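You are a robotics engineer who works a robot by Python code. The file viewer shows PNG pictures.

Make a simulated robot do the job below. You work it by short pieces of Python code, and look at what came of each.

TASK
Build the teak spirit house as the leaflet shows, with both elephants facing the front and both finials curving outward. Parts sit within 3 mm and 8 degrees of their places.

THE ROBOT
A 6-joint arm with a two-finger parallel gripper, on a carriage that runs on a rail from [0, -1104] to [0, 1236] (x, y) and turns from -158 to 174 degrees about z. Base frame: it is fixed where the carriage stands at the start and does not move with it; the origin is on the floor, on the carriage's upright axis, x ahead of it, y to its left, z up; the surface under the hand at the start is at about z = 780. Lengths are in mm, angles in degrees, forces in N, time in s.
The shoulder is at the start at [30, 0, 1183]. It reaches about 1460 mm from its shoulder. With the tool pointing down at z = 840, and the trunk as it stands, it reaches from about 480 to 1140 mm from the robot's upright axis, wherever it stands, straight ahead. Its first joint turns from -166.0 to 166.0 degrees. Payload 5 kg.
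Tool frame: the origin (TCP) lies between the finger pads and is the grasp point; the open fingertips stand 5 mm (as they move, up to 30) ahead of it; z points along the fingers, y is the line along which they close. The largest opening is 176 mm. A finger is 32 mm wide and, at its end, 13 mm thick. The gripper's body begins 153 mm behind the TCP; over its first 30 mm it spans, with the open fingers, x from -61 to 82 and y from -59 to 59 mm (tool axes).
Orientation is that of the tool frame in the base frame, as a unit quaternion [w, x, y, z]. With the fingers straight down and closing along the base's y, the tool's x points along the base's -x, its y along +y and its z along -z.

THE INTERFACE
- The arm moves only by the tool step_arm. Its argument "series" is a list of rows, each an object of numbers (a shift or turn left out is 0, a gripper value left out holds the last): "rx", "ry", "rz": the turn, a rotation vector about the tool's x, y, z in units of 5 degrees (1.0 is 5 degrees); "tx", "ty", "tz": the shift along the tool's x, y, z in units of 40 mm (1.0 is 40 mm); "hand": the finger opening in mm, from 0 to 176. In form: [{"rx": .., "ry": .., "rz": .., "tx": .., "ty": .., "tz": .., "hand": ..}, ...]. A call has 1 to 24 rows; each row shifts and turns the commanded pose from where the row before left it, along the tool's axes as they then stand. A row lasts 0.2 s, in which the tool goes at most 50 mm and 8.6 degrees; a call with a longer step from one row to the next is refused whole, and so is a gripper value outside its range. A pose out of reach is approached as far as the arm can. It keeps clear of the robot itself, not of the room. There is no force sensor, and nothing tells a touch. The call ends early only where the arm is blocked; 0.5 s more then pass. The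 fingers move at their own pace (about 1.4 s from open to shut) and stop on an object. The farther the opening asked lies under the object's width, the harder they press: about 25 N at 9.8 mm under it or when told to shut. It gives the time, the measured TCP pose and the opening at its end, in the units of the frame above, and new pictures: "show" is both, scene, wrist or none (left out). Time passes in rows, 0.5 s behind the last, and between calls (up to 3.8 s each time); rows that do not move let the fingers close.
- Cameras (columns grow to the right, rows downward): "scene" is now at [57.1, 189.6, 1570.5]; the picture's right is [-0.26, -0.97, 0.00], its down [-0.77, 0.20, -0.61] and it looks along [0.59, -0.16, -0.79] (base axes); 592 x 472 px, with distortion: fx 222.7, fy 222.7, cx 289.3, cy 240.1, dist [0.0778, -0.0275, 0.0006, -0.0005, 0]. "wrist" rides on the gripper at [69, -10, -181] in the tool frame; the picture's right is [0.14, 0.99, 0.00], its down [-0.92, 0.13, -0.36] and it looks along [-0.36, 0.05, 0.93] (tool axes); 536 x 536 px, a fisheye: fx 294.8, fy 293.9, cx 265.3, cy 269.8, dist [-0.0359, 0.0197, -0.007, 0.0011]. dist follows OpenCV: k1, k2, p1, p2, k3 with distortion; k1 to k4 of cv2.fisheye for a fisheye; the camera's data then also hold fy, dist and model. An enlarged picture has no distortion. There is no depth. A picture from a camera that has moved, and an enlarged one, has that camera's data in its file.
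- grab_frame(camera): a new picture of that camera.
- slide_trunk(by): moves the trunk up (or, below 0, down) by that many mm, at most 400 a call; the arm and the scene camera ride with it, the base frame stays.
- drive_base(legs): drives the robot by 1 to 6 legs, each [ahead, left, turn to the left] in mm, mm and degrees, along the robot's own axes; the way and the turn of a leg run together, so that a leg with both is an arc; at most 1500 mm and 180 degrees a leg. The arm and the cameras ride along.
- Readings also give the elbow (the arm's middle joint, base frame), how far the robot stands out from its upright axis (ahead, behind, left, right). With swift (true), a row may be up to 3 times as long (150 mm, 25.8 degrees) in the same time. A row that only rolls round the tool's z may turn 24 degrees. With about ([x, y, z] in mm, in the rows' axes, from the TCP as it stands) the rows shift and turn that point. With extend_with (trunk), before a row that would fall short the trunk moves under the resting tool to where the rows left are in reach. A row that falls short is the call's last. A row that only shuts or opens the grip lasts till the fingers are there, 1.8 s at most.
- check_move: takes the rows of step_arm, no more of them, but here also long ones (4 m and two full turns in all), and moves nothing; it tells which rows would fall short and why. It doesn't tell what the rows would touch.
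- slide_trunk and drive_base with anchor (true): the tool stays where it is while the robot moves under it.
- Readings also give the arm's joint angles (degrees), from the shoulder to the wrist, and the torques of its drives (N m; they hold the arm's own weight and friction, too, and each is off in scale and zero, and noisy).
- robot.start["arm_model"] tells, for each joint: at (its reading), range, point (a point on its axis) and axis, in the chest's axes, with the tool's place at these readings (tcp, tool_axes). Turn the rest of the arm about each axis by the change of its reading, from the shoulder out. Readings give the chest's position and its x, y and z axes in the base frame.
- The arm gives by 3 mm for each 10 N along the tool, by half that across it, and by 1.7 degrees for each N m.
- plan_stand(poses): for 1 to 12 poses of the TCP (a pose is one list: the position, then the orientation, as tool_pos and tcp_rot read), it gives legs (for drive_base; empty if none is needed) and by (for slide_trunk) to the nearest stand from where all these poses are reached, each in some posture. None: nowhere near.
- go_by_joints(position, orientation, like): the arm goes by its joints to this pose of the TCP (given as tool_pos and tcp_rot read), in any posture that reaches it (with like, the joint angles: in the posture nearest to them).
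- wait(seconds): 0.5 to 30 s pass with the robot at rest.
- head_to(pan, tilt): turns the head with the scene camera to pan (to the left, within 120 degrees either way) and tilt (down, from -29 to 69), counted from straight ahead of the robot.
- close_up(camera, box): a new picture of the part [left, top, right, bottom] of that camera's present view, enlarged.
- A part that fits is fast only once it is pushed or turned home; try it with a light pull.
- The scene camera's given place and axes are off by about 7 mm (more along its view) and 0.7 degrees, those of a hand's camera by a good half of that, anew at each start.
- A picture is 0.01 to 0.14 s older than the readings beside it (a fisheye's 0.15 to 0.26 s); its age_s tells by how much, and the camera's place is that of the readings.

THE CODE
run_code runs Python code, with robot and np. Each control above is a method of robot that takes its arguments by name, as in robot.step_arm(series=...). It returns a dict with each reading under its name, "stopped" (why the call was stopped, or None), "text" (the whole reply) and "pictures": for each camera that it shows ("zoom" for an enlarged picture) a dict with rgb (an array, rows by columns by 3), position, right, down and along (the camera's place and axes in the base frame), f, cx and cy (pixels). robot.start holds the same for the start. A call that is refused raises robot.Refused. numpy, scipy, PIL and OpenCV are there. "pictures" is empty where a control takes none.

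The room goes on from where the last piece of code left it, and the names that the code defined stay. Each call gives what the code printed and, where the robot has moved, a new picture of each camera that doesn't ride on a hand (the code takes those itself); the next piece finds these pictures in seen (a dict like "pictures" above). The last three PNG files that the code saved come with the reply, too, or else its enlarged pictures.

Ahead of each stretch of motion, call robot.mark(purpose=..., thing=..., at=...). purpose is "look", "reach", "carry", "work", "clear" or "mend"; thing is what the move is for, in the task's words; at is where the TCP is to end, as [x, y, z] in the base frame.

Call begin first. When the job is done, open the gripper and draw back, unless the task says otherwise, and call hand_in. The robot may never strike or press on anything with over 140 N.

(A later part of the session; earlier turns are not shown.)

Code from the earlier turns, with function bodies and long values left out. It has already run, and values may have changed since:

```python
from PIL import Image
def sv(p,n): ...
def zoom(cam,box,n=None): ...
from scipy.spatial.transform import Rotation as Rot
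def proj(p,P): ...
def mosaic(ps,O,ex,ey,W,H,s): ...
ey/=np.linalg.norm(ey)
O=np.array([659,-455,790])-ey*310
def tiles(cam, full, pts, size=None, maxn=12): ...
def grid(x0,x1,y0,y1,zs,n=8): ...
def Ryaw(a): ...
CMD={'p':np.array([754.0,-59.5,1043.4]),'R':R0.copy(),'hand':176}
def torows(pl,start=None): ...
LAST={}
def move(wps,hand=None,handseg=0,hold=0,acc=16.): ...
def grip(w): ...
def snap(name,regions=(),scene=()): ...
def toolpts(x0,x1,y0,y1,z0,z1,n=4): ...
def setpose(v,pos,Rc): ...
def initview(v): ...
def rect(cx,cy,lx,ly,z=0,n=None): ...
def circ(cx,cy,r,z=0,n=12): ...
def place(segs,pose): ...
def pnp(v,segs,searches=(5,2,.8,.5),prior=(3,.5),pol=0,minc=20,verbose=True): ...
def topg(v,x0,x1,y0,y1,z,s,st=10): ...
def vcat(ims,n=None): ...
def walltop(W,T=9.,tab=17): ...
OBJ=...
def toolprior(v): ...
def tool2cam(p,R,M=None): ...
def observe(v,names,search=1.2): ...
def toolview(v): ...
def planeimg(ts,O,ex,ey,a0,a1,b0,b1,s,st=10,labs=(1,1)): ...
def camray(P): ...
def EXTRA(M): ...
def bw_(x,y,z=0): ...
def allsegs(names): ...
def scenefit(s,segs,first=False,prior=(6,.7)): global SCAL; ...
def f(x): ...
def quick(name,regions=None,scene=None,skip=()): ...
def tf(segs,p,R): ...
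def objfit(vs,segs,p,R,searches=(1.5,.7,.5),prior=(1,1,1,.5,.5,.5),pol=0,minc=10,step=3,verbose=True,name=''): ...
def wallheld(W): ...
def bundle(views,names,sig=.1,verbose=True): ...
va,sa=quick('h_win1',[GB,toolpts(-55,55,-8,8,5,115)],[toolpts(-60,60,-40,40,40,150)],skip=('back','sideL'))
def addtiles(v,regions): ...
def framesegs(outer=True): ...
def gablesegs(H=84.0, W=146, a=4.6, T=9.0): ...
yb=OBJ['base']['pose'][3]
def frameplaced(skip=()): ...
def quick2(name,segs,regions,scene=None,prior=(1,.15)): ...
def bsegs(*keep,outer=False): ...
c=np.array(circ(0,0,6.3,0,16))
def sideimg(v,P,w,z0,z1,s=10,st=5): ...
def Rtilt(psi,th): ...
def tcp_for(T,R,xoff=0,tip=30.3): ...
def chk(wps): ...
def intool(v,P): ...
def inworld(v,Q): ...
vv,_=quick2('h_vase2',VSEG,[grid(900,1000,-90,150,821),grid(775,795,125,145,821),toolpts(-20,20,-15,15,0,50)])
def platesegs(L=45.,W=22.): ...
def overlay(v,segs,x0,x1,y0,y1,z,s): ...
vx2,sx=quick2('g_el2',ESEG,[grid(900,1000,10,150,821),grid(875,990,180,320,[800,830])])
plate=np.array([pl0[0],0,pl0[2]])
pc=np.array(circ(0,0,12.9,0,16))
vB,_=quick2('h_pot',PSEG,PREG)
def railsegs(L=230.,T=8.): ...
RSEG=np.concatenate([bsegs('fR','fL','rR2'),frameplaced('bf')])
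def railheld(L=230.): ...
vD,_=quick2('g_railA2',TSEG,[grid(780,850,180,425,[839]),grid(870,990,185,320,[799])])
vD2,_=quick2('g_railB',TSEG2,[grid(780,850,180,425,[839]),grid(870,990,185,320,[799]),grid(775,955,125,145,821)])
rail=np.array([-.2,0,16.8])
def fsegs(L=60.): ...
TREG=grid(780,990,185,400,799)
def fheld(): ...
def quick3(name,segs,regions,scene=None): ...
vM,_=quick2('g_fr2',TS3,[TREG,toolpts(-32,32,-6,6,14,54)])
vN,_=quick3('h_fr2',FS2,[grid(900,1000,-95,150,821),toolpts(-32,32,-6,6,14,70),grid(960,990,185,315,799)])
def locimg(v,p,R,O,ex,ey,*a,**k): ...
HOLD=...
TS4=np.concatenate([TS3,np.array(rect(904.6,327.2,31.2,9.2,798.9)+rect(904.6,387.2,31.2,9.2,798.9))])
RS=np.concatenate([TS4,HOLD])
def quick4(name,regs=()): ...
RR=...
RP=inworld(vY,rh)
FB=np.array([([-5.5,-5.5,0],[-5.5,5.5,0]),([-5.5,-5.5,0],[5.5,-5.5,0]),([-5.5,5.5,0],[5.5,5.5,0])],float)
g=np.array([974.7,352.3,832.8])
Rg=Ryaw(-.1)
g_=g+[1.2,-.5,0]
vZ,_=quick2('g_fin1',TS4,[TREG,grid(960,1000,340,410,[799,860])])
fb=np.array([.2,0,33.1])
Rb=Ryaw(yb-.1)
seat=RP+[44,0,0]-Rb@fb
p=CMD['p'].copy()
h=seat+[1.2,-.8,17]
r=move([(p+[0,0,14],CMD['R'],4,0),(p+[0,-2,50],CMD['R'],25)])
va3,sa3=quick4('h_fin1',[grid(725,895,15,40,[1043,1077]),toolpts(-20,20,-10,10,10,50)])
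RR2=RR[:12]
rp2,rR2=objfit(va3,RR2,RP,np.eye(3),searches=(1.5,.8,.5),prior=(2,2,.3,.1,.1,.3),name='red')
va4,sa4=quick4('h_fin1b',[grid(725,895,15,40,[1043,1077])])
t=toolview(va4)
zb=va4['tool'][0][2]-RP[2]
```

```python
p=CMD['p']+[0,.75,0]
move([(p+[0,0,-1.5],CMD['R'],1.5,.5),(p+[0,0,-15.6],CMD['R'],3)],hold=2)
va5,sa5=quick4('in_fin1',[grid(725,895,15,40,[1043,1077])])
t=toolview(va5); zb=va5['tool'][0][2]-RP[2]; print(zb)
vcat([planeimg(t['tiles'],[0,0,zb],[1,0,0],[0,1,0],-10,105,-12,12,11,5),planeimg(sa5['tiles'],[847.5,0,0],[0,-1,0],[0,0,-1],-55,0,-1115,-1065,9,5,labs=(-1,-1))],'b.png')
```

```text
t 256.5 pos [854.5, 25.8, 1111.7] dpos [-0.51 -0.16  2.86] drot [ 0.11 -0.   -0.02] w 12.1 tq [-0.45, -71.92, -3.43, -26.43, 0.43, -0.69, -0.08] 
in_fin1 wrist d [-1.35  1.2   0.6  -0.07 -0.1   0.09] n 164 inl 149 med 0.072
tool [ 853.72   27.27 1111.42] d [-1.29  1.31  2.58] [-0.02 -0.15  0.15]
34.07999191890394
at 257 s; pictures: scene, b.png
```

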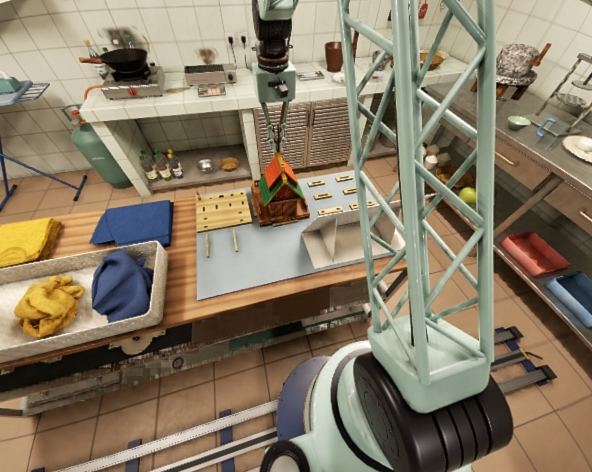

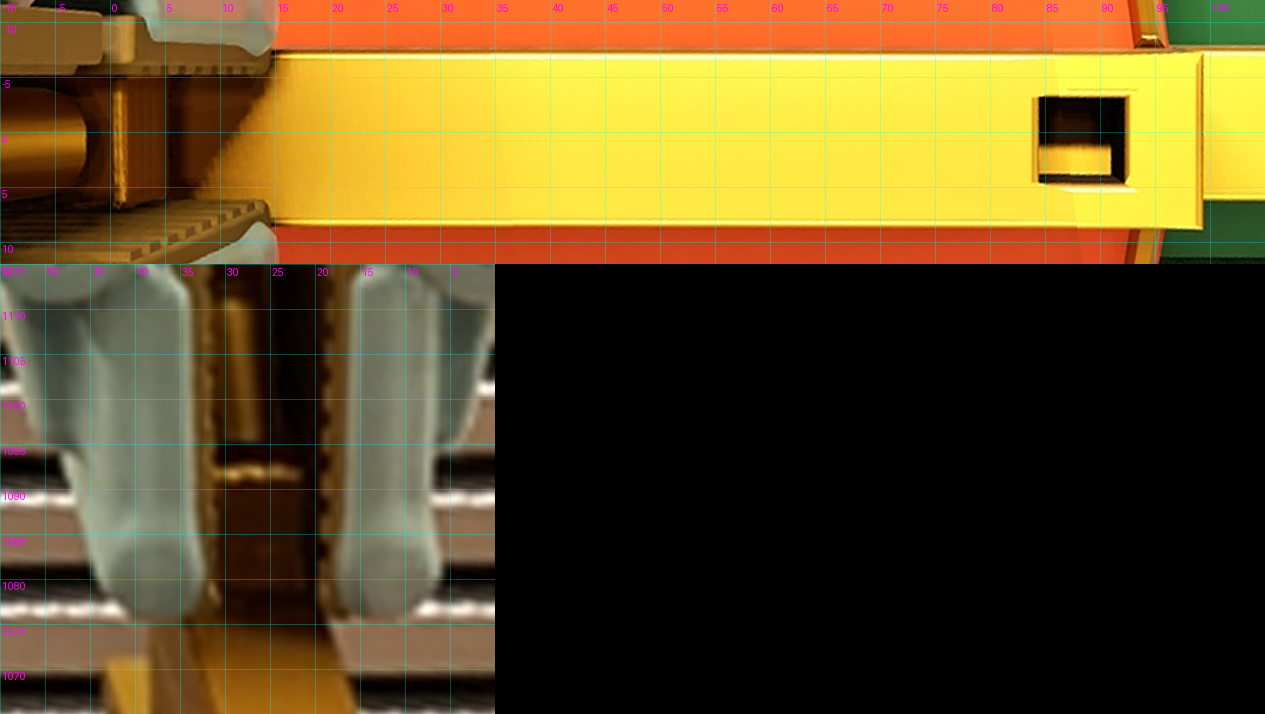

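```python
p=CMD['p'].copy()
robot.mark(purpose='clear',thing='finial',at=[round(p[0],1),round(p[1],1),1180])
move([(p+[0,0,1.5],CMD['R'],3)]); grip(26); p=CMD['p'].copy()
g=np.array([974.7,402.5,832.8]); Rg=Ryaw(179.9)
robot.mark(purpose='reach',thing='finial',at=list(np.round(g,1)))
g_=g+[1.0,-.3,.5]
wps=[(p+[0,0,72],CMD['R'],30,10),([915,210,1120],Ryaw(90),48,60),(g_+[0,0,88],Rg,48,15),(g_+[0,0,32],Rg,20,0),(g_,Rg,14)]
print(robot.check_move(series=torows([(np.array(w[0],float),w[1],0) for w in wps]))['text'])
move(wps,hold=2)
vb3,_=quick2('g_fin2',TS4,[TREG,grid(960,1000,340,410,[799,860])])
t=toolview(vb3); print('block top in tool',intool(vb3,[974.7,402.5,812.9]))
sv(vb3['full'],'a.png'); planeimg(t['tiles'],[0,0,19.8],[1,0,0],[0,1,0],-25,35,-15,15,16,5).save('b.png'); print(LAST['joint angles'])
```

```text
t 257.0 pos [854.5, 25.4, 1111.7] dpos [-0.51 -0.56  1.36] drot [ 0.11 -0.    0.09] w 12.1 tq [1.04, -74.1, -2.99, -26.29, 0.11, -0.6, -0.09] 
t 257.7 pos [854.9, 25.6, 1110.5] dpos [-0.11 -0.36  0.16] drot [ 0.23 -0.   -0.02] w 26.1 tq [-1.0, -77.03, -3.67, -27.68, 0.35, -0.53, -0.03] 
every row is in reach
t 263.0 pos [965.0, 369.8, 954.7] dpos [-0.62 -0.49  0.41] drot [-0.3   0.39  0.21] w 26.1 tq [-1.11, -99.18, -3.67, -30.26, 0.44, -0.12, -0.1] 
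t 265.2 pos [974.6, 402.0, 832.0] dpos [-1.1 -0.2 -1.3] drot [ 0.11 -0.23 -0.01] w 26.1 tq [-0.42, -102.68, -3.68, -28.47, 0.5, -0.6, -0.1] 
g_fin2 wrist d [ 0.34  0.57  0.67  0.09  0.03 -0.14] n 82 inl 82 med 0.042
tool [974.86 403.26 833.19] d [-0.84  1.06 -0.11] rot [ 0.12 -0.1  -0.13]
block top in tool [-0.2   0.8  20.29]
[-23.1, 66.8, 0.0, 58.2, -0.1, 54.9, -156.7]
at 265 s; pictures: scene, a.png, b.png
```

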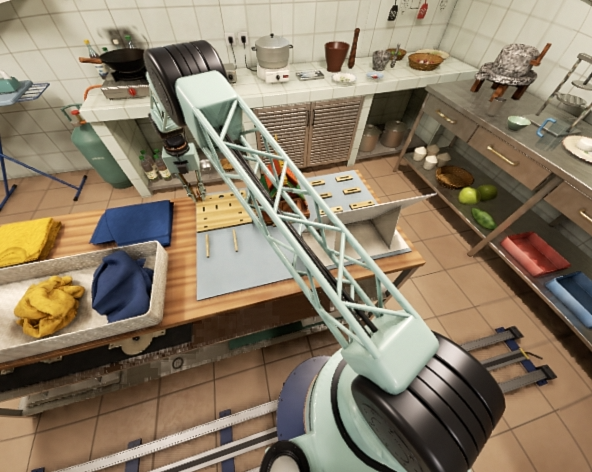

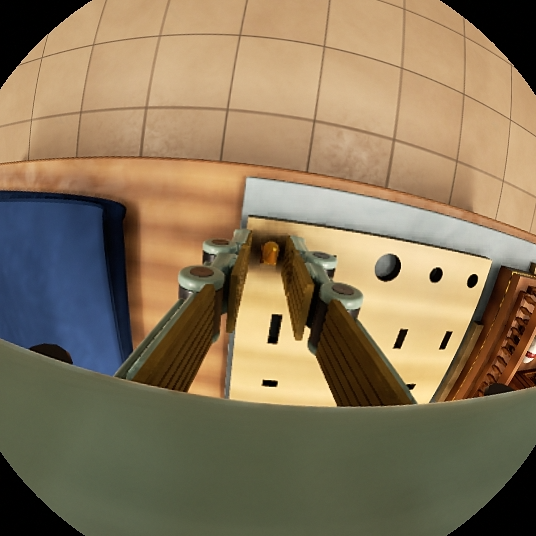

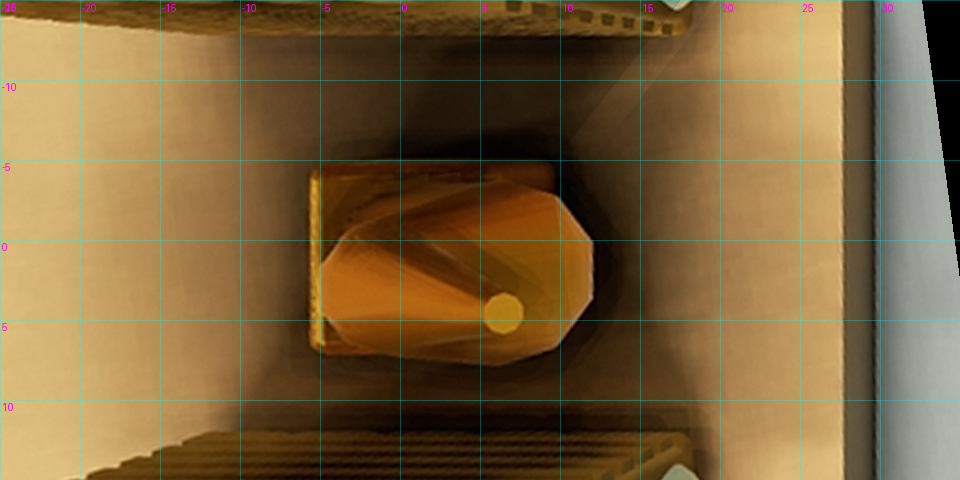

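```python
move([(CMD['p']+[0,-1.1,-.6],CMD['R'],3)],hand=20)
grip(0)
fb=np.array([.15,0,33.7]); Rb=Ryaw(yb-.1)
seat=np.array([765.3,27.8,1077.3])-Rb@fb
robot.mark(purpose='carry',thing='finial',at=list(np.round(seat,1)))
p=CMD['p'].copy(); h=seat+[1.3,-1.8,15]
r=move([(p+[0,0,14],CMD['R'],4,0),(p+[0,-2,50],CMD['R'],25)])
assert r['gripper_width']>9 and abs(r['tool_pos'][2]-CMD['p'][2])<2.5
move([([870,245,1050],Ryaw(90),48,60),([775,90,1150],Rb,48,20),(h+[0,8,14],Rb,40,10),(h,Rb,10)],hold=2)
vb4,sb4=quick4('h_fin2',[grid(725,895,15,40,[1043,1077]),toolpts(-20,20,-10,10,-30,50)])
t=toolview(vb4); zb=vb4['tool'][0][2]-RP[2]; print(zb,'block',inworld(vb4,fb))
sv(vb4['full'],'a.png'); vcat([planeimg(t['tiles'],[0,0,19.8],[1,0,0],[0,1,0],-25,35,-15,15,16,5),planeimg(t['tiles'],[0,0,zb],[1,0,0],[0,1,0],-70,35,-15,15,10,5),planeimg(sb4['tiles'],[761.3,0,0],[0,-1,0],[0,0,-1],-55,0,-1115,-1055,8,5,labs=(-1,-1))],'b.png'); sv(sb4['tiles'][0],'c.png')
```

```text
t 265.9 pos [973.8, 401.4, 833.0] dpos [-1.9  0.3  0.3] drot [ 0.11 -0.23 -0.01] w 19.8 tq [-1.69, -100.47, -3.29, -28.7, 0.18, -0.38, -0.07] 
t 266.9 pos [973.8, 401.4, 833.1] dpos [-1.9  0.3  0.4] drot [ 0.11 -0.23 -0.01] w 12.1 tq [-0.64, -101.79, -3.94, -29.0, 0.35, -0.44, -0.07] 
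t 268.7 pos [975.0, 398.7, 883.6] dpos [-0.7 -0.4  0.9] drot [ 0.11  0.11 -0.01] w 12.1 tq [-0.28, -99.58, -3.86, -29.58, 0.38, -0.39, -0.06] 
t 274.0 pos [775.3, 85.9, 1146.9] dpos [-0.34 -0.22 -0.26] drot [-0.   -0.11 -0.25] w 12.1 tq [0.81, -66.99, -3.87, -27.37, 0.64, -0.49, -0.33] 
t 275.3 pos [765.3, 24.7, 1125.6] dpos [-1.45 -1.3  -0.4 ] drot [ 0.11  0.11 -0.02] w 12.1 tq [-0.61, -67.84, -3.45, -26.39, 0.41, -0.59, -0.09] 
h_fin2 wrist d [-0.96  1.29 -0.08  0.04  0.08  0.  ] n 151 inl 127 med 0.065
tool [ 765.35   27.17 1125.84] d [-1.4   1.17 -0.16] [0.1  0.11 0.02]
48.50371701050517 block [ 765.14   27.22 1092.14]
at 275 s; pictures: scene, a.png, b.png, c.png
```

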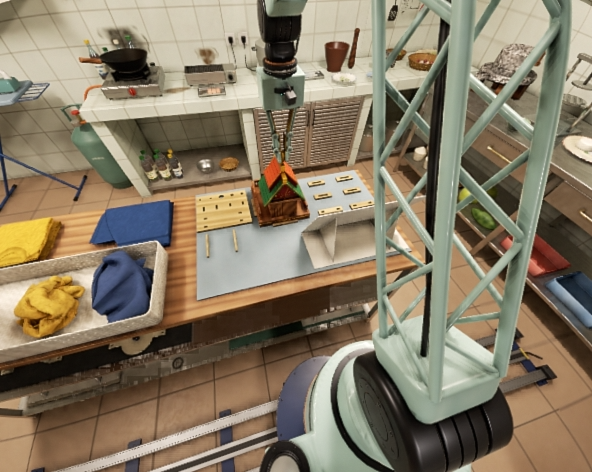

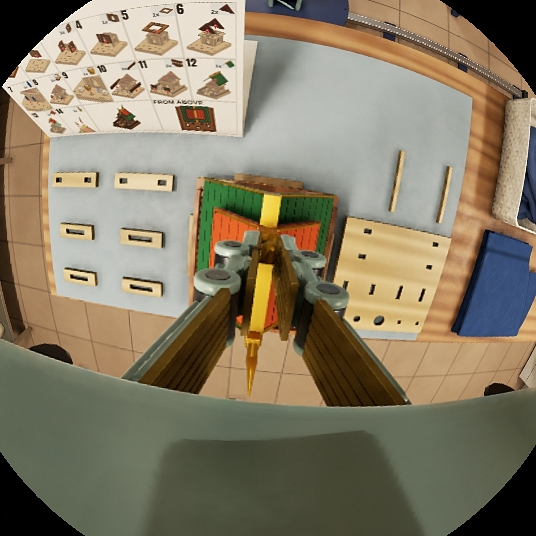

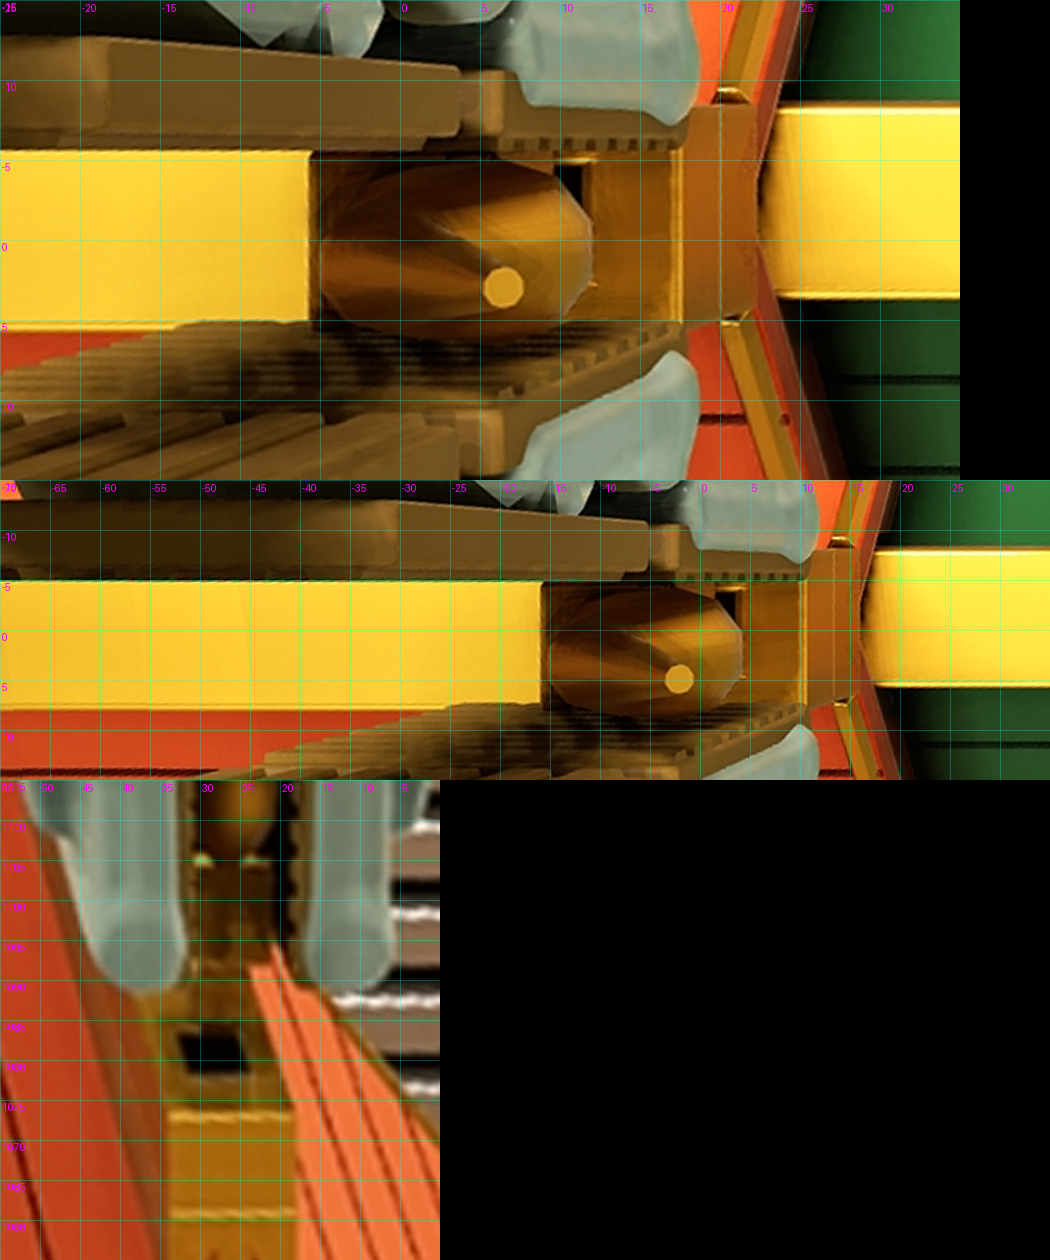

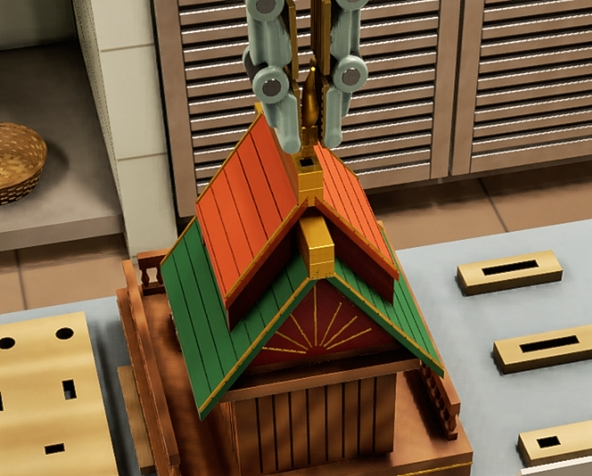

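```python
robot.mark(purpose='work',thing='finial',at=list(np.round(seat,1)))
p=CMD['p']+[.6,.2,0]
move([(p+[0,0,-1.5],CMD['R'],1.5,.5),(p+[0,0,-16.2],CMD['R'],3)],hold=2)
vb5,sb5=quick4('in_fin2',[grid(725,895,15,40,[1043,1077]),toolpts(-20,20,-10,10,-30,50)])
t=toolview(vb5); zb=vb5['tool'][0][2]-RP[2]; print(zb)
vcat([planeimg(t['tiles'],[0,0,zb],[1,0,0],[0,1,0],-70,35,-15,15,10,5),planeimg(sb5['tiles'],[759.5,0,0],[0,-1,0],[0,0,-1],-55,0,-1115,-1055,8,5,labs=(-1,-1))],'b.png')
```

```text
t 277.2 pos [767.2, 26.9, 1111.5] dpos [-0.15  0.7   1.7 ] drot [ 0.11  0.11 -0.02] w 12.1 tq [-0.26, -65.66, -4.17, -24.42, 0.37, -0.58, -0.06] 
in_fin2 wrist d [-0.5   0.37  0.89 -0.08  0.03 -0.02] n 150 inl 133 med 0.078
tool [ 766.58   26.9  1111.98] d [-0.77  0.7   2.18] [0.   0.04 0.01]
34.6445516477479
at 277 s; pictures: scene, b.png
```

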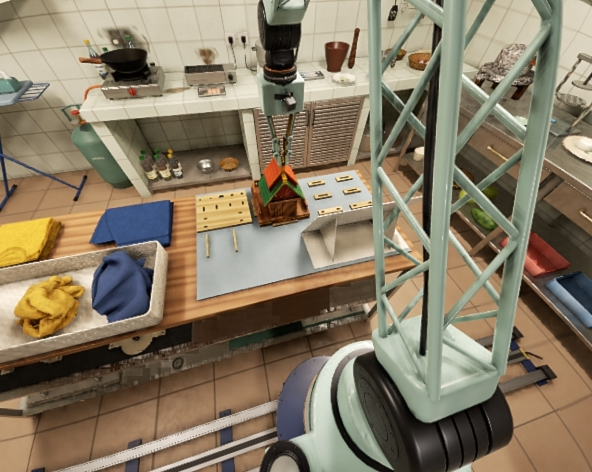

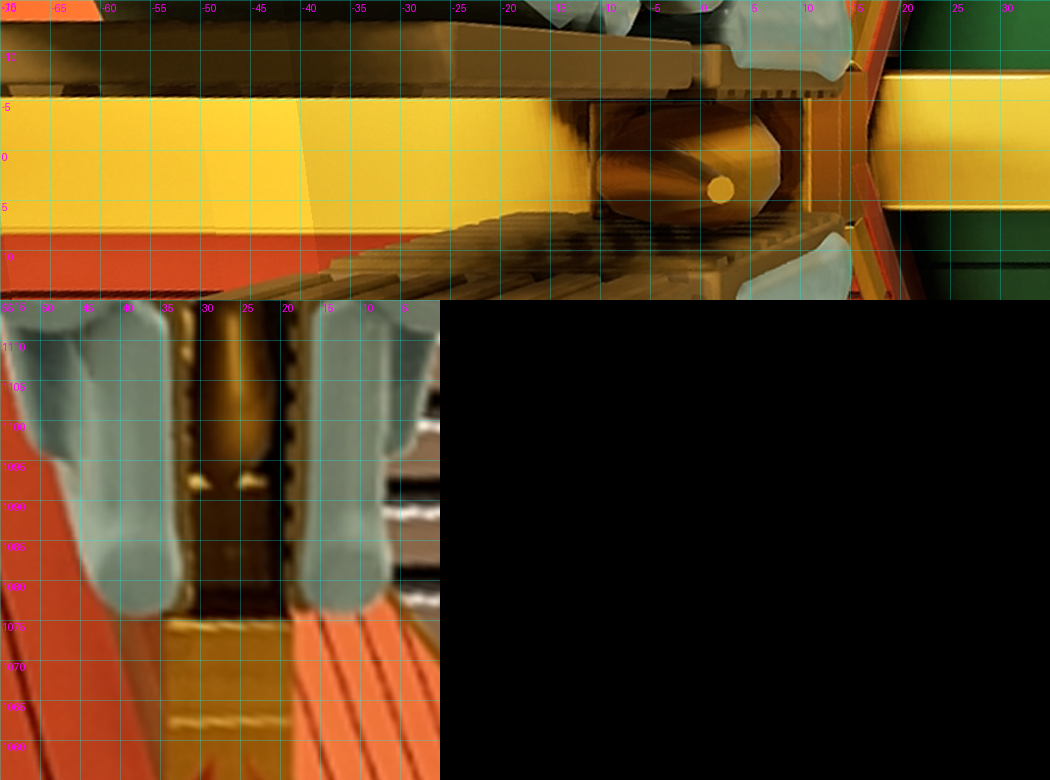

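```python
p=CMD['p'].copy()
robot.mark(purpose='clear',thing='finial',at=[970,260,1180])
move([(p+[0,0,1.4],CMD['R'],3)]); grip(26); p=CMD['p'].copy()
move([(p+[0,0,82],CMD['R'],30,10),([850,160,1195],CMD['R'],48,60),([970,260,1180],CMD['R'],48)],hand=90,handseg=1,hold=2)
vF,sF2=snap('final',[TREG,grid(730,1000,-95,150,[821,930]),grid(730,890,15,40,[1040,1140]),grid(735,985,-250,-160,[799])],[grid(720,1000,-95,150,[821,1140])])
initview(vF); setpose(vF,*tool2cam(*toolprior(vF))); pnp(vF,RS,(3,1.5,.8,.6),prior=(1.5,.12),pol=1)
sv(vF['full'],'a.png')
W=robot.grab_frame(camera='wrist')['pictures']['wrist']; uv=proj(vF['full'],np.r_[grid(730,1000,-95,150,[821]),grid(740,880,25,30,[1140])]); lo=uv.min(0)-8; hi=uv.max(0)+8
zoom('wrist',[max(0,lo[0]),max(0,lo[1]),hi[0],hi[1]],'b.png')
uv=proj(sF2['full'],np.r_[grid(730,1000,-95,150,[790]),grid(740,880,25,30,[1140])]); lo=uv.min(0)-5; hi=uv.max(0)+5
zoom('scene',[lo[0],lo[1],hi[0],hi[1]],'c.png');
```

```text
t 277.6 pos [767.2, 26.9, 1111.6] dpos [-0.15  0.7   0.4 ] drot [ 0.11  0.11 -0.02] w 12.1 tq [-0.42, -68.08, -3.56, -25.98, 0.43, -0.48, -0.16] 
t 278.4 pos [767.2, 26.9, 1111.6] dpos [-0.15  0.7   0.4 ] drot [ 0.11  0.11 -0.02] w 26.1 tq [-0.44, -67.94, -3.63, -26.61, 0.47, -0.39, -0.1] 
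t 281.3 pos [968.5, 260.5, 1179.8] dpos [-1.5  0.5 -0.2] drot [ 0.    0.11 -0.02] w 90.0 tq [-0.36, -91.06, -4.46, -31.89, 0.38, -0.27, -0.14] 
final wrist d [ 0.72 -1.17 -0.71 -0.03 -0.05 -0.06] n 44 inl 41 med 0.054
at 281 s; pictures: scene, a.png, b.png, c.png
```

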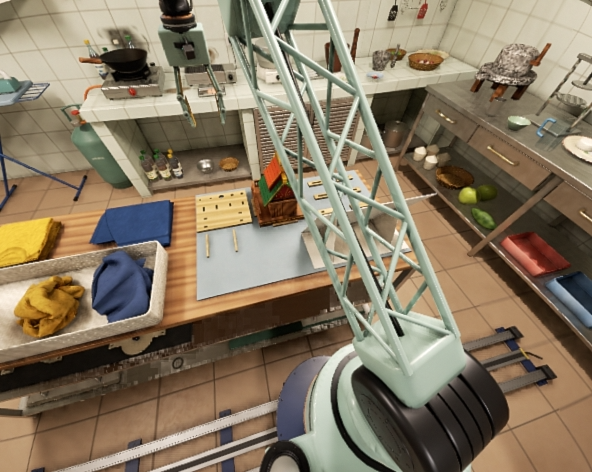

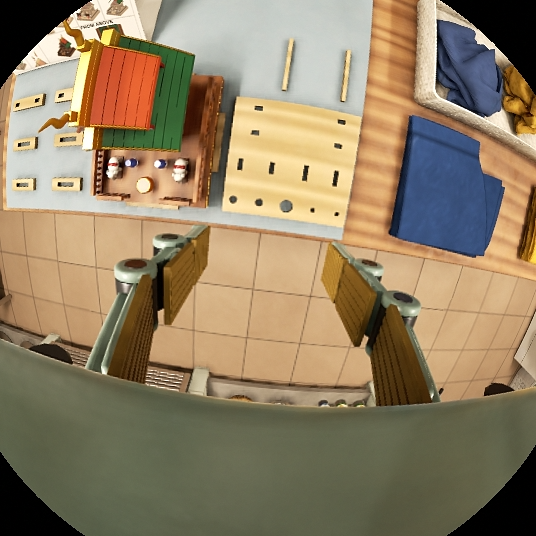

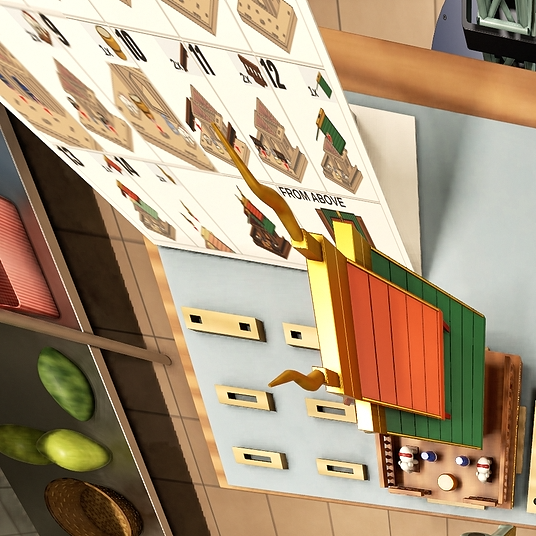

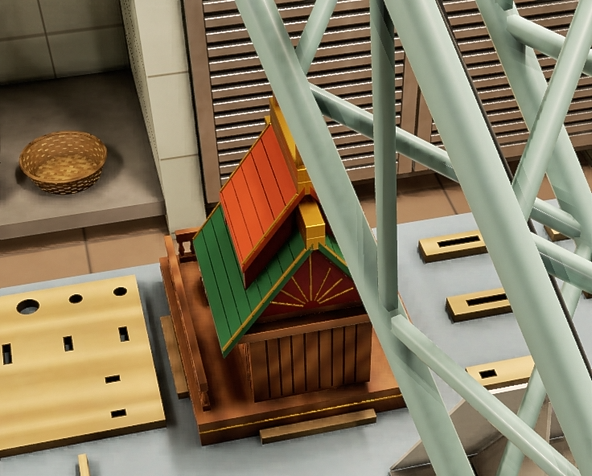

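```python
pnp(vF,np.concatenate([TS4,HOLD]),(1.5,.8,.6),prior=(1.5,.12),pol=1)
planeimg(vF['tiles'],[0,27.4,0],[1,0,0],[0,0,-1],715,905,-1150,-1020,5,10,labs=(1,-1)).save('a.png')
b=OBJ['base']['pose']
M=[]
for s in (1,-1):
    M+=rect(0,108*s,230,8,39.8)+rect(118,68*s,8,60,39.8)+rect(60,70*s,46,22,4)+circ(50,30*s,6.4,36,24)
M+=circ(92,0,13,23,40)+rect(0,0,260,240)
overlay(vF,place(np.array(M,float),b),880,1010,-125,165,840,4.5).save('b.png')
for nm,sg,p0 in [('railL',np.array(rect(0,0,230,8)),bw_(0,108,39.8)),('frontL',np.array(rect(0,0,8,60)),bw_(118,68,39.8)),('frontR',np.array(rect(0,0,8,60)),bw_(118,-68,39.8)),('vaseL',c,bw_(50,30,36)),('vaseR',c,bw_(50,-30,36)),('pot',pc,bw_(92,0,23))]:
    q,_=objfit([vF,vN,vB],sg,p0,np.eye(3),searches=(1.2,.7),prior=(2,2,2,.05,.05,.3),verbose=False) if nm.startswith('vase') else objfit([vF,vN] if nm in('pot','frontR') else [vF],sg,p0,np.eye(3),searches=(1.2,.7),prior=(2,2,1,.05,.05,.3),verbose=False)
    print(nm,'off',q-p0)
Lp=np.array([O+np.array([0,1,0])*a+ey*b_ for a in np.linspace(0,440,10) for b_ in np.linspace(0,130,4)])
LZ4=tiles('wrist',W,Lp,size=80)+[zoom('wrist',[0,0,130,130])]
Image.fromarray(mosaic(LZ4+vF['tiles'],O-ey*10,[0,1,0],ey,440*3,150*3,3)).save('c.png')
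```

```text
final wrist d [ 0.01 -0.    0.    0.    0.   -0.  ] n 44 inl 41 med 0.053
railL off [ 0.    0.09 -0.33]
frontL off [-0.64 -0.12 -0.14]
frontR off [-0.12 -0.53 -2.89]
vaseL off [-0.17  0.84 -0.26]
vaseR off [-0.38  0.01 -0.61]
pot off [ 0.04 -0.01 -0.23]
at 281 s; pictures: a.png, b.png, c.png
```

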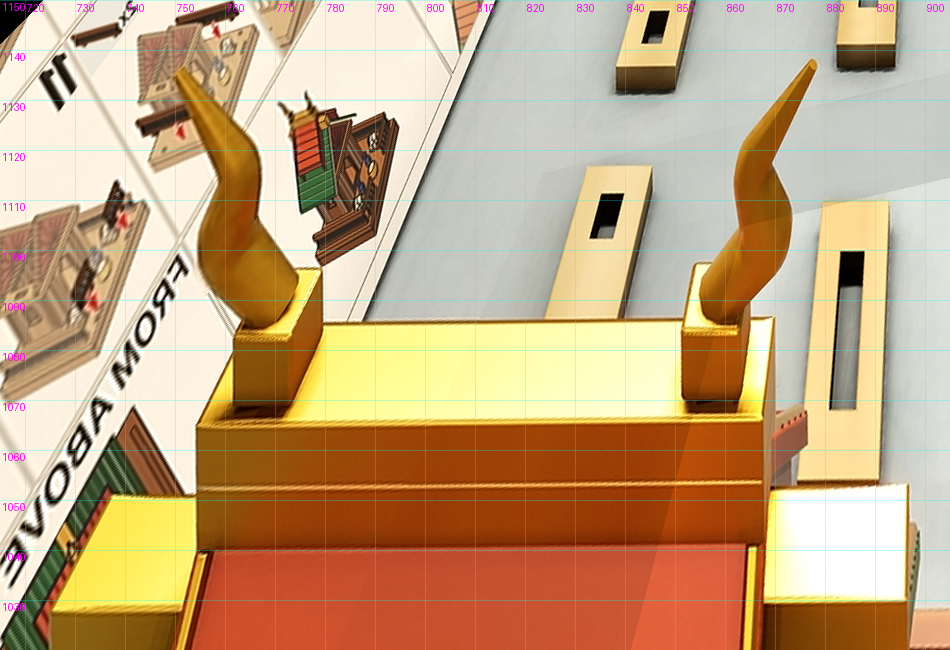

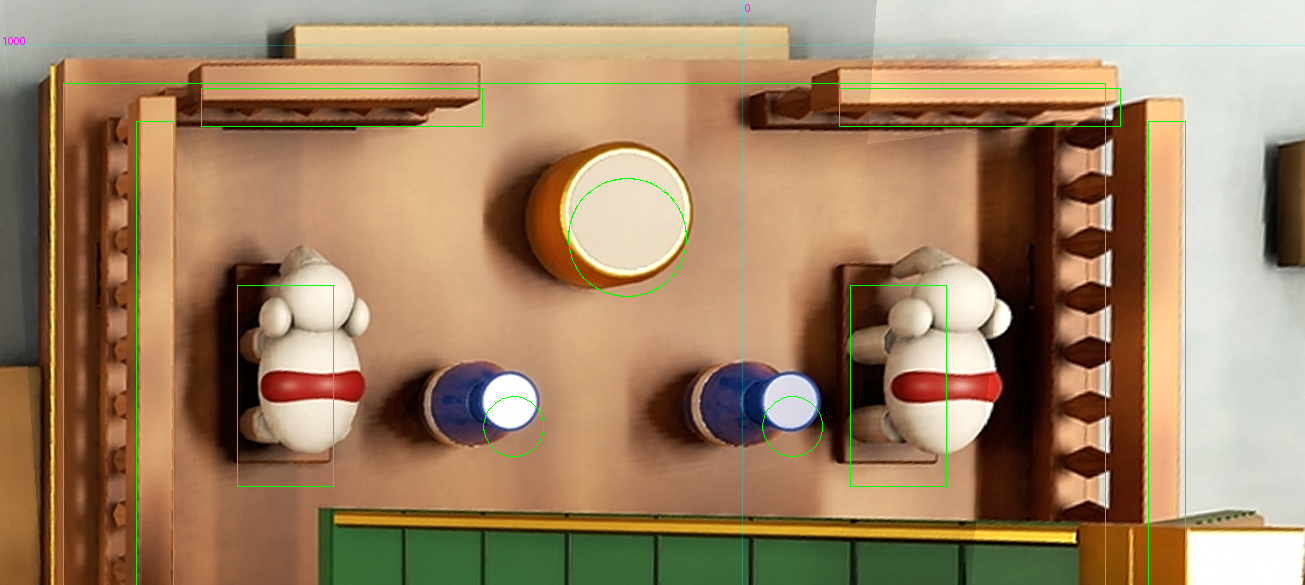

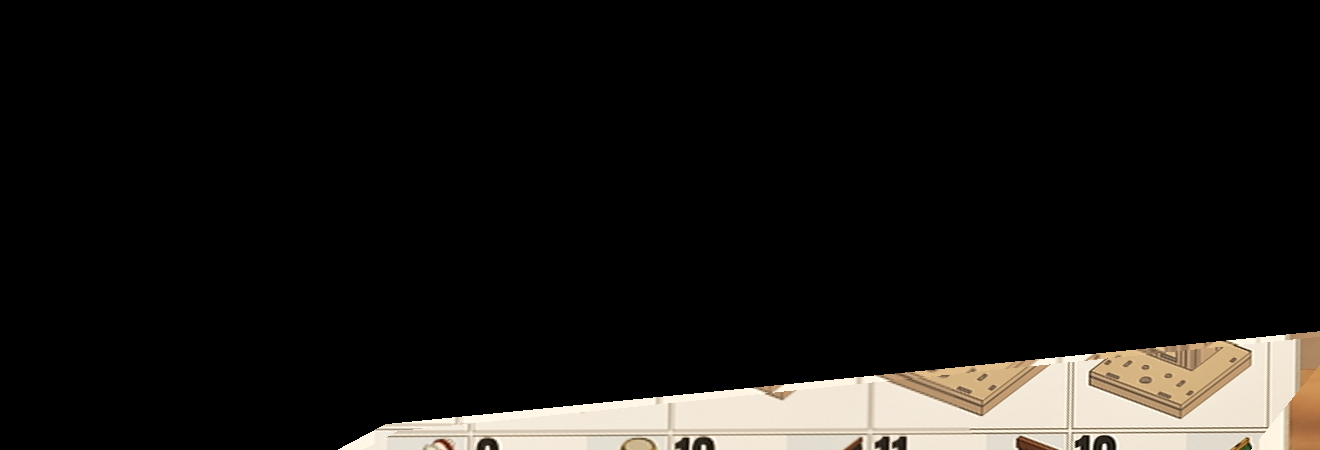

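```python
import inspect
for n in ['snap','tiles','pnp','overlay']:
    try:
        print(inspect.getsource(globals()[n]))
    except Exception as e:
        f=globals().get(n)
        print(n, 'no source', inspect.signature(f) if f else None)
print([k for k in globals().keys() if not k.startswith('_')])
print(vF['pose'], tool2cam(*toolprior(vF)), len(vF['tiles']))
```

```text
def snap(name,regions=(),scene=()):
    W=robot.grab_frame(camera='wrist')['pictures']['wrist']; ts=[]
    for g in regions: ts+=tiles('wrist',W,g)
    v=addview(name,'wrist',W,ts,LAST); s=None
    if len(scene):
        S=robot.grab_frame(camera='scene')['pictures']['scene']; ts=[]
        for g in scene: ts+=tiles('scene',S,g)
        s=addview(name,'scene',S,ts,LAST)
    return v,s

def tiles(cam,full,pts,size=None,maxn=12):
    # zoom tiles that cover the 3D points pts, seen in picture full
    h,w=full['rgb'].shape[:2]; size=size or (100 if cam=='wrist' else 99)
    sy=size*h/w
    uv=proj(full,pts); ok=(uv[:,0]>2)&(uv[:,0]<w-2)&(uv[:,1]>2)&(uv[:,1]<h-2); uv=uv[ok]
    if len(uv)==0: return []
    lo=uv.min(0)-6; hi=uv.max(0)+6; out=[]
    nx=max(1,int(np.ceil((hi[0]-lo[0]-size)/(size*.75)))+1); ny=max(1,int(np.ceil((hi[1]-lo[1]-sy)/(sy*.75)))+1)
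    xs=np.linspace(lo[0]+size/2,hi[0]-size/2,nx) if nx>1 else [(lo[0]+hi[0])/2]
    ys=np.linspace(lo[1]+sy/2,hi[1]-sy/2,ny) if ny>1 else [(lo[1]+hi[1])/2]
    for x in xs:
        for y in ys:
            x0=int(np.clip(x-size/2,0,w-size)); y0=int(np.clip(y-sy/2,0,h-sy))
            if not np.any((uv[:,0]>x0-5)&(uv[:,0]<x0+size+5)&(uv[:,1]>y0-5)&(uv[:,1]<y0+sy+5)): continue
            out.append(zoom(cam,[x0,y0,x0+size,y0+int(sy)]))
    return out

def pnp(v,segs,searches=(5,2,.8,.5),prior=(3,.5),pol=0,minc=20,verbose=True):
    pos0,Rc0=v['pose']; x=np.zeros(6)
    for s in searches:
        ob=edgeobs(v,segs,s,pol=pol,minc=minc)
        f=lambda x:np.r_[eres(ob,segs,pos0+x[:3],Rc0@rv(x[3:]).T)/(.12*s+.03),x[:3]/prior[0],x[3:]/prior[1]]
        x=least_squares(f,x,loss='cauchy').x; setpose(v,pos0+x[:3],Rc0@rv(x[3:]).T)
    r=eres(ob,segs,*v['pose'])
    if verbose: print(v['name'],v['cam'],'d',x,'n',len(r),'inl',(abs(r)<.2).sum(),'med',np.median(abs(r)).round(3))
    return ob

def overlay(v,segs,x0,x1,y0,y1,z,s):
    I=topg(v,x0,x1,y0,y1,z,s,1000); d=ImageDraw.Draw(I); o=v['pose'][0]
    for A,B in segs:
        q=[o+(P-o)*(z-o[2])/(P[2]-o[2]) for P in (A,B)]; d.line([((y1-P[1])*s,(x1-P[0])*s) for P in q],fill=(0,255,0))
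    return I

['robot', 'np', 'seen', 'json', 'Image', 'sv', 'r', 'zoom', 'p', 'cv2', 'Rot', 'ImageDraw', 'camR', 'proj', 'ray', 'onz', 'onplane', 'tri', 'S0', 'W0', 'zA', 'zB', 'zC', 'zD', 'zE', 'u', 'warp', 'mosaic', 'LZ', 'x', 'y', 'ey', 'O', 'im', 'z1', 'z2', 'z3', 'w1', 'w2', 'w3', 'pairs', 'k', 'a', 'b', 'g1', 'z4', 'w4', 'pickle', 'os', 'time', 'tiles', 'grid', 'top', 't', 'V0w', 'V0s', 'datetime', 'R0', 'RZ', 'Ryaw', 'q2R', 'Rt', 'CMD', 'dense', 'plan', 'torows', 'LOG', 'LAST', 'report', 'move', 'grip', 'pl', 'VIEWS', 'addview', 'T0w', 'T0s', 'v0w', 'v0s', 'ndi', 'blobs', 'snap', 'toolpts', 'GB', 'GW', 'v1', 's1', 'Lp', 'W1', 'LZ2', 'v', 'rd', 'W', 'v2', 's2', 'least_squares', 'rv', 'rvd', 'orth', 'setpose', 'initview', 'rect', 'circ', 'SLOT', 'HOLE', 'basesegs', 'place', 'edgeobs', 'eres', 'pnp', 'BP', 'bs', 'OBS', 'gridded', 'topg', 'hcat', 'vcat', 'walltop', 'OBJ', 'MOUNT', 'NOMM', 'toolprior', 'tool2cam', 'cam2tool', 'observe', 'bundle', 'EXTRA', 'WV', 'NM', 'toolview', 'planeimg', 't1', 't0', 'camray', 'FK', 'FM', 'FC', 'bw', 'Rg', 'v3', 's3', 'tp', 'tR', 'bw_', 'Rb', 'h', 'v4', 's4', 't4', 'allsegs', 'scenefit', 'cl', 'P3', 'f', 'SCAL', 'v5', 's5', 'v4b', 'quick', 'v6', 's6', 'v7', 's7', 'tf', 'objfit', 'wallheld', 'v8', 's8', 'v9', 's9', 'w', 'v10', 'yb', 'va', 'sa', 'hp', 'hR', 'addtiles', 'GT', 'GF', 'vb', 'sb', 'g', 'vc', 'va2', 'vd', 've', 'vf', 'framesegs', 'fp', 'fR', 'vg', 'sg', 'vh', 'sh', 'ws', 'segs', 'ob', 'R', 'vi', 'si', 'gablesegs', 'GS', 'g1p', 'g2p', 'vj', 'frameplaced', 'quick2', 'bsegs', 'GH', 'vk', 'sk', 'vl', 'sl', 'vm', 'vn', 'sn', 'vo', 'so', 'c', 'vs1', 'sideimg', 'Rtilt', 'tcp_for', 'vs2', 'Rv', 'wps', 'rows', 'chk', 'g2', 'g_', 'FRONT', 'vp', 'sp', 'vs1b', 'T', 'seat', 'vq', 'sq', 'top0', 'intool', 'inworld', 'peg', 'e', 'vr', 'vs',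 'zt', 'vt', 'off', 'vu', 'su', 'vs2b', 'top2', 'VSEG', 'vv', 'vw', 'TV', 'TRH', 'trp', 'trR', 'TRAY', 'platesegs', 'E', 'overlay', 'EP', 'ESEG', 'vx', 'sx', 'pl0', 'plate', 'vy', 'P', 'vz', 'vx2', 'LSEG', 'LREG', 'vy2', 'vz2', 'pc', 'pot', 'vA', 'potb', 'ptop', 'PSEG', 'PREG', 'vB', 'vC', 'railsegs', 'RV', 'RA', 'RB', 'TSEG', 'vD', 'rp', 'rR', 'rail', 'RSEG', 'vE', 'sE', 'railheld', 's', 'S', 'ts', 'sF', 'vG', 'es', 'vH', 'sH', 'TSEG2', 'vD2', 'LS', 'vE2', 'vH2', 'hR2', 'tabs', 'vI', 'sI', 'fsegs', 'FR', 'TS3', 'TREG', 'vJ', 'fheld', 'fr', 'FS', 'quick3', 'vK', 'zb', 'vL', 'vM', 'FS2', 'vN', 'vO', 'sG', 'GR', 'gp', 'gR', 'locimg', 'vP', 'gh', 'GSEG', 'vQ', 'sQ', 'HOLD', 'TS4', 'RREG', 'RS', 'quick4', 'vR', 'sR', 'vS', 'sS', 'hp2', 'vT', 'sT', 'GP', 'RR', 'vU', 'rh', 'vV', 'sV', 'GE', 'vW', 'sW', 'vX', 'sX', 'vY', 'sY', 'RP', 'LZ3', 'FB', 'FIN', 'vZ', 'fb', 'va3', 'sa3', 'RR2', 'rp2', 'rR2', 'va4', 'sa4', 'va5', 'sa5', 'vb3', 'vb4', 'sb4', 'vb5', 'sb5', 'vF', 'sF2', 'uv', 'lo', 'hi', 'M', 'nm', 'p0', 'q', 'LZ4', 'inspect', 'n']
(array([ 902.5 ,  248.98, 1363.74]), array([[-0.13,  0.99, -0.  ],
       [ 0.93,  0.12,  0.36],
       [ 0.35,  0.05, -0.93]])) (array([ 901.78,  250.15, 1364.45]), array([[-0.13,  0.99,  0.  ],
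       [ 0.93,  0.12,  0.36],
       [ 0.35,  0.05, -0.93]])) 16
at 281 s; pictures: none, as the robot has not moved
```

```python
box=np.array([[x,y,z] for x in np.linspace(700,1020,9) for y in np.linspace(-120,170,9) for z in (790,821,900)]+[[x,27,z] for x in np.linspace(690,930,7) for z in (1000,1060,1130)],float)
vFF,sFF=snap('final2',regions=[box],scene=[box])
print(len(vFF['tiles']),len(sFF['tiles']))
print(vFF['pose'], sFF['pose'])
Image.fromarray(vFF['full']['rgb']).resize((1072,1072),Image.LANCZOS).save('fw.png')
uv=proj(vFF['full'],box); print(uv.min(0),uv.max(0))
uv2=proj(sFF['full'],box); print(uv2.min(0),uv2.max(0))
lo=uv2.min(0); hi=uv2.max(0); c=(lo+hi)/2; hw=max((hi-lo)[0],(hi-lo)[1]*592/472)/2
z=zoom('scene',[int(c[0]-hw),int(c[1]-hw*472/592),int(c[0]+hw),int(c[1]+hw*472/592)])
Image.fromarray(z['rgb']).resize((1184,944),Image.LANCZOS).save('fs.png')
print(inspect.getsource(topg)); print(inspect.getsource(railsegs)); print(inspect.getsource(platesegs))
```

```text
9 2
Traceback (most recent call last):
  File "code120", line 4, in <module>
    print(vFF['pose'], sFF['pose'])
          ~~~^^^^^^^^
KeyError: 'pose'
at 281 s; pictures: 1878_zoom.png, 1880_zoom.png, 1881_zoom.png
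```

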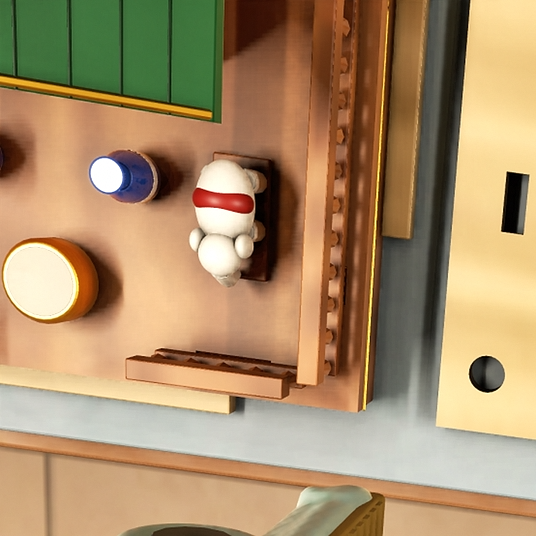

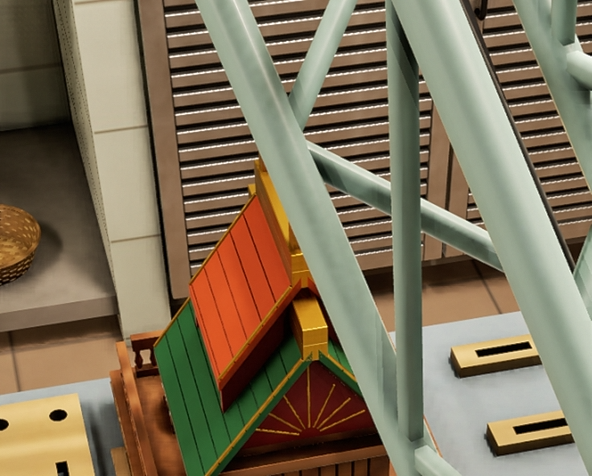

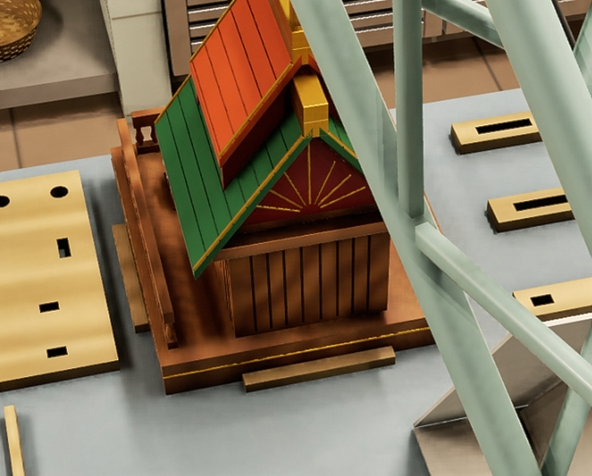

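```python
setpose(vFF,*tool2cam(*toolprior(vFF)))
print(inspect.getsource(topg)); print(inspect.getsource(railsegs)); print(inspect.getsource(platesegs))
for n in ['TSEG','TSEG2','TS3','TS4','RSEG','ESEG','LSEG','PSEG','VSEG','FS','FS2','RS','GSEG']:
    a=np.array(globals()[n]); print(n,a.shape,a.reshape(-1,3).min(0).round(1),a.reshape(-1,3).max(0).round(1))
I=topg(vFF,690,1030,-130,190,820.95,3.2,20); I.save('t1.png')
```

```text
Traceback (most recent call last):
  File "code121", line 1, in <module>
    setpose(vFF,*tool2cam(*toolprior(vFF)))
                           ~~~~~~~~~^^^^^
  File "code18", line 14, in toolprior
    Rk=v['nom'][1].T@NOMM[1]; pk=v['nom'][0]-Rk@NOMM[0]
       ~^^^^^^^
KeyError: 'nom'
at 281 s; pictures: none, as the robot has not moved
```

```python
initview(vFF)
setpose(vFF,*tool2cam(*toolprior(vFF)))
for n in ['TSEG','TSEG2','TS3','TS4','RSEG','ESEG','LSEG','PSEG','VSEG','FS','FS2','RS','GSEG']:
    a=np.array(globals()[n]); print(n,a.shape,a.reshape(-1,3).min(0).round(1),a.reshape(-1,3).max(0).round(1))
I=topg(vFF,690,1030,-130,190,820.95,3.2,20); I.save('t1.png')
```

```text
TSEG (48, 2, 3) [893.  189.6 798.9] [987.4 312.8 798.9]
TSEG2 (56, 2, 3) [777.5 130.9 798.9] [987.4 312.8 820.9]
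TS3 (64, 2, 3) [785.1 189.6 798.9] [987.4 389.9 798.9]
TS4 (72, 2, 3) [785.1 189.6 798.9] [987.4 391.8 798.9]
RSEG (20, 2, 3) [777.5 -85.1 820.9] [987.1 110.6 925.9]
ESEG (64, 2, 3) [913.5  15.  798.9] [987.4 312.8 820.9]
LSEG (72, 2, 3) [777.5 -85.  798.9] [987.4 312.8 820.9]
PSEG (64, 2, 3) [777.5 -85.1 798.9] [987.4 312.8 820.9]
VSEG (40, 2, 3) [777.5 -85.  820.9] [987.1 139.6 820.9]
FS (8, 2, 3) [964.8 -92.7 820.9] [994.8 147.3 820.9]
FS2 (43, 2, 3) [962.  -92.7 798.9] [994.8 312.8 820.9]
RS (88, 2, 3) [ 744.7 -251.6  798.9] [987.4 391.8 798.9]
GSEG (64, 2, 3) [785.1 189.6 798.9] [987.4 389.9 798.9]
at 281 s; pictures: t1.png
```

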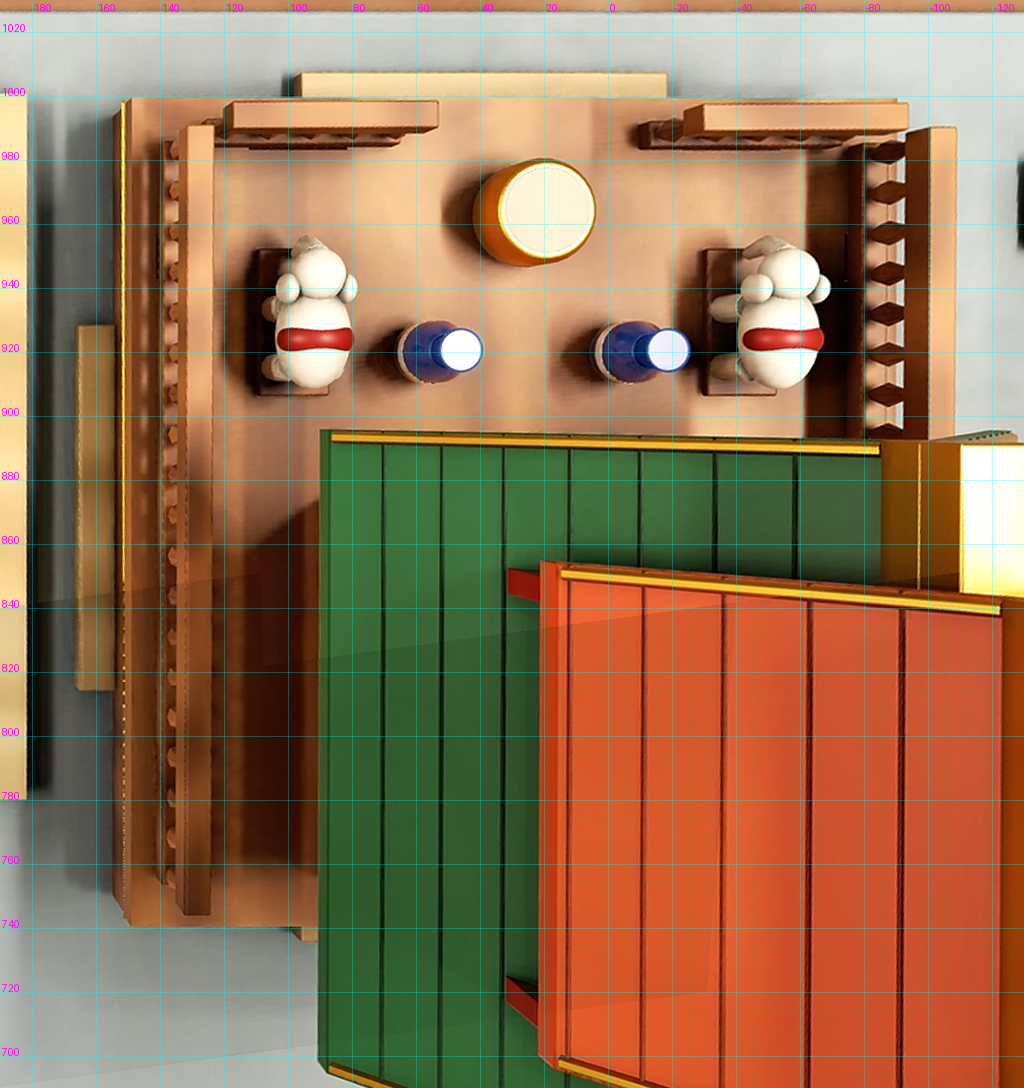

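```python
TS=np.array(TS4)
vFF['tiles']+=tiles('wrist',robot.grab_frame(camera='wrist')['pictures']['wrist'],TS.reshape(-1,3))
p0,Rc0=tool2cam(*toolprior(vFF)); setpose(vFF,p0,Rc0)
# coarse start: turn the camera so that the base's centre moves back by the seen offset
a=np.array([870,29,820.95])-p0; b=np.array([864.8,27.25,820.95])-p0
a/=np.linalg.norm(a); b/=np.linalg.norm(b); Q=Rot.from_rotvec(np.cross(a,b)).as_matrix()
setpose(vFF,p0,Rc0@Q.T)
ob=pnp(vFF,TS,(3,2,1.2,.8,.5),prior=(2,.5))
I=overlay(vFF,TS,770,1010,140,410,798.9,3.6); I.save('t1.png')
edges=np.array([[bw_(130,120),bw_(130,-100)],[bw_(130,120),bw_(-130,120)],[bw_(-130,120),bw_(-130,70)]])
def R3(cx,cy,L,W,z):
    c=[bw_(cx+sx*L/2,cy+sy*W/2,z) for sx,sy in((1,1),(1,-1),(-1,-1),(-1,1))]
    return [[c[i],c[(i+1)%4]] for i in range(4)]
print(np.array(RSEG)[-8:].round(1))
print(rail if not hasattr(rail,'keys') else {k:v for k,v in rail.items() if k!='segs'}, plate if not hasattr(plate,'keys') else {k:v for k,v in plate.items() if k!='segs'})
segs=list(edges)+R3(60,70,45,22,6)+R3(60,-70,45,22,6)
I=overlay(vFF,segs,880,1020,-125,170,820.95,3.8); I.save('t2.png')
```

```text
final2 wrist d [ 0.65 -0.38  0.53  0.05  0.12  0.14] n 108 inl 107 med 0.053
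[[[794.2  77.6 925.9]
  [825.4  77.6 925.9]]

 [[825.4  77.6 925.9]
  [825.4  87.8 925.9]]

 [[825.4  87.8 925.9]
  [794.2  87.8 925.9]]

 [[794.2  87.8 925.9]
  [794.2  77.6 925.9]]

 [[794.2 -33.4 925.9]
  [825.4 -33.4 925.9]]

 [[825.4 -33.4 925.9]
  [825.4 -23.2 925.9]]

 [[825.4 -23.2 925.9]
  [794.2 -23.2 925.9]]

 [[794.2 -23.2 925.9]
  [794.2 -33.4 925.9]]]
[-0.2  0.  16.8] [-7.3   0.   42.78]
at 281 s; pictures: t1.png, t2.png
```

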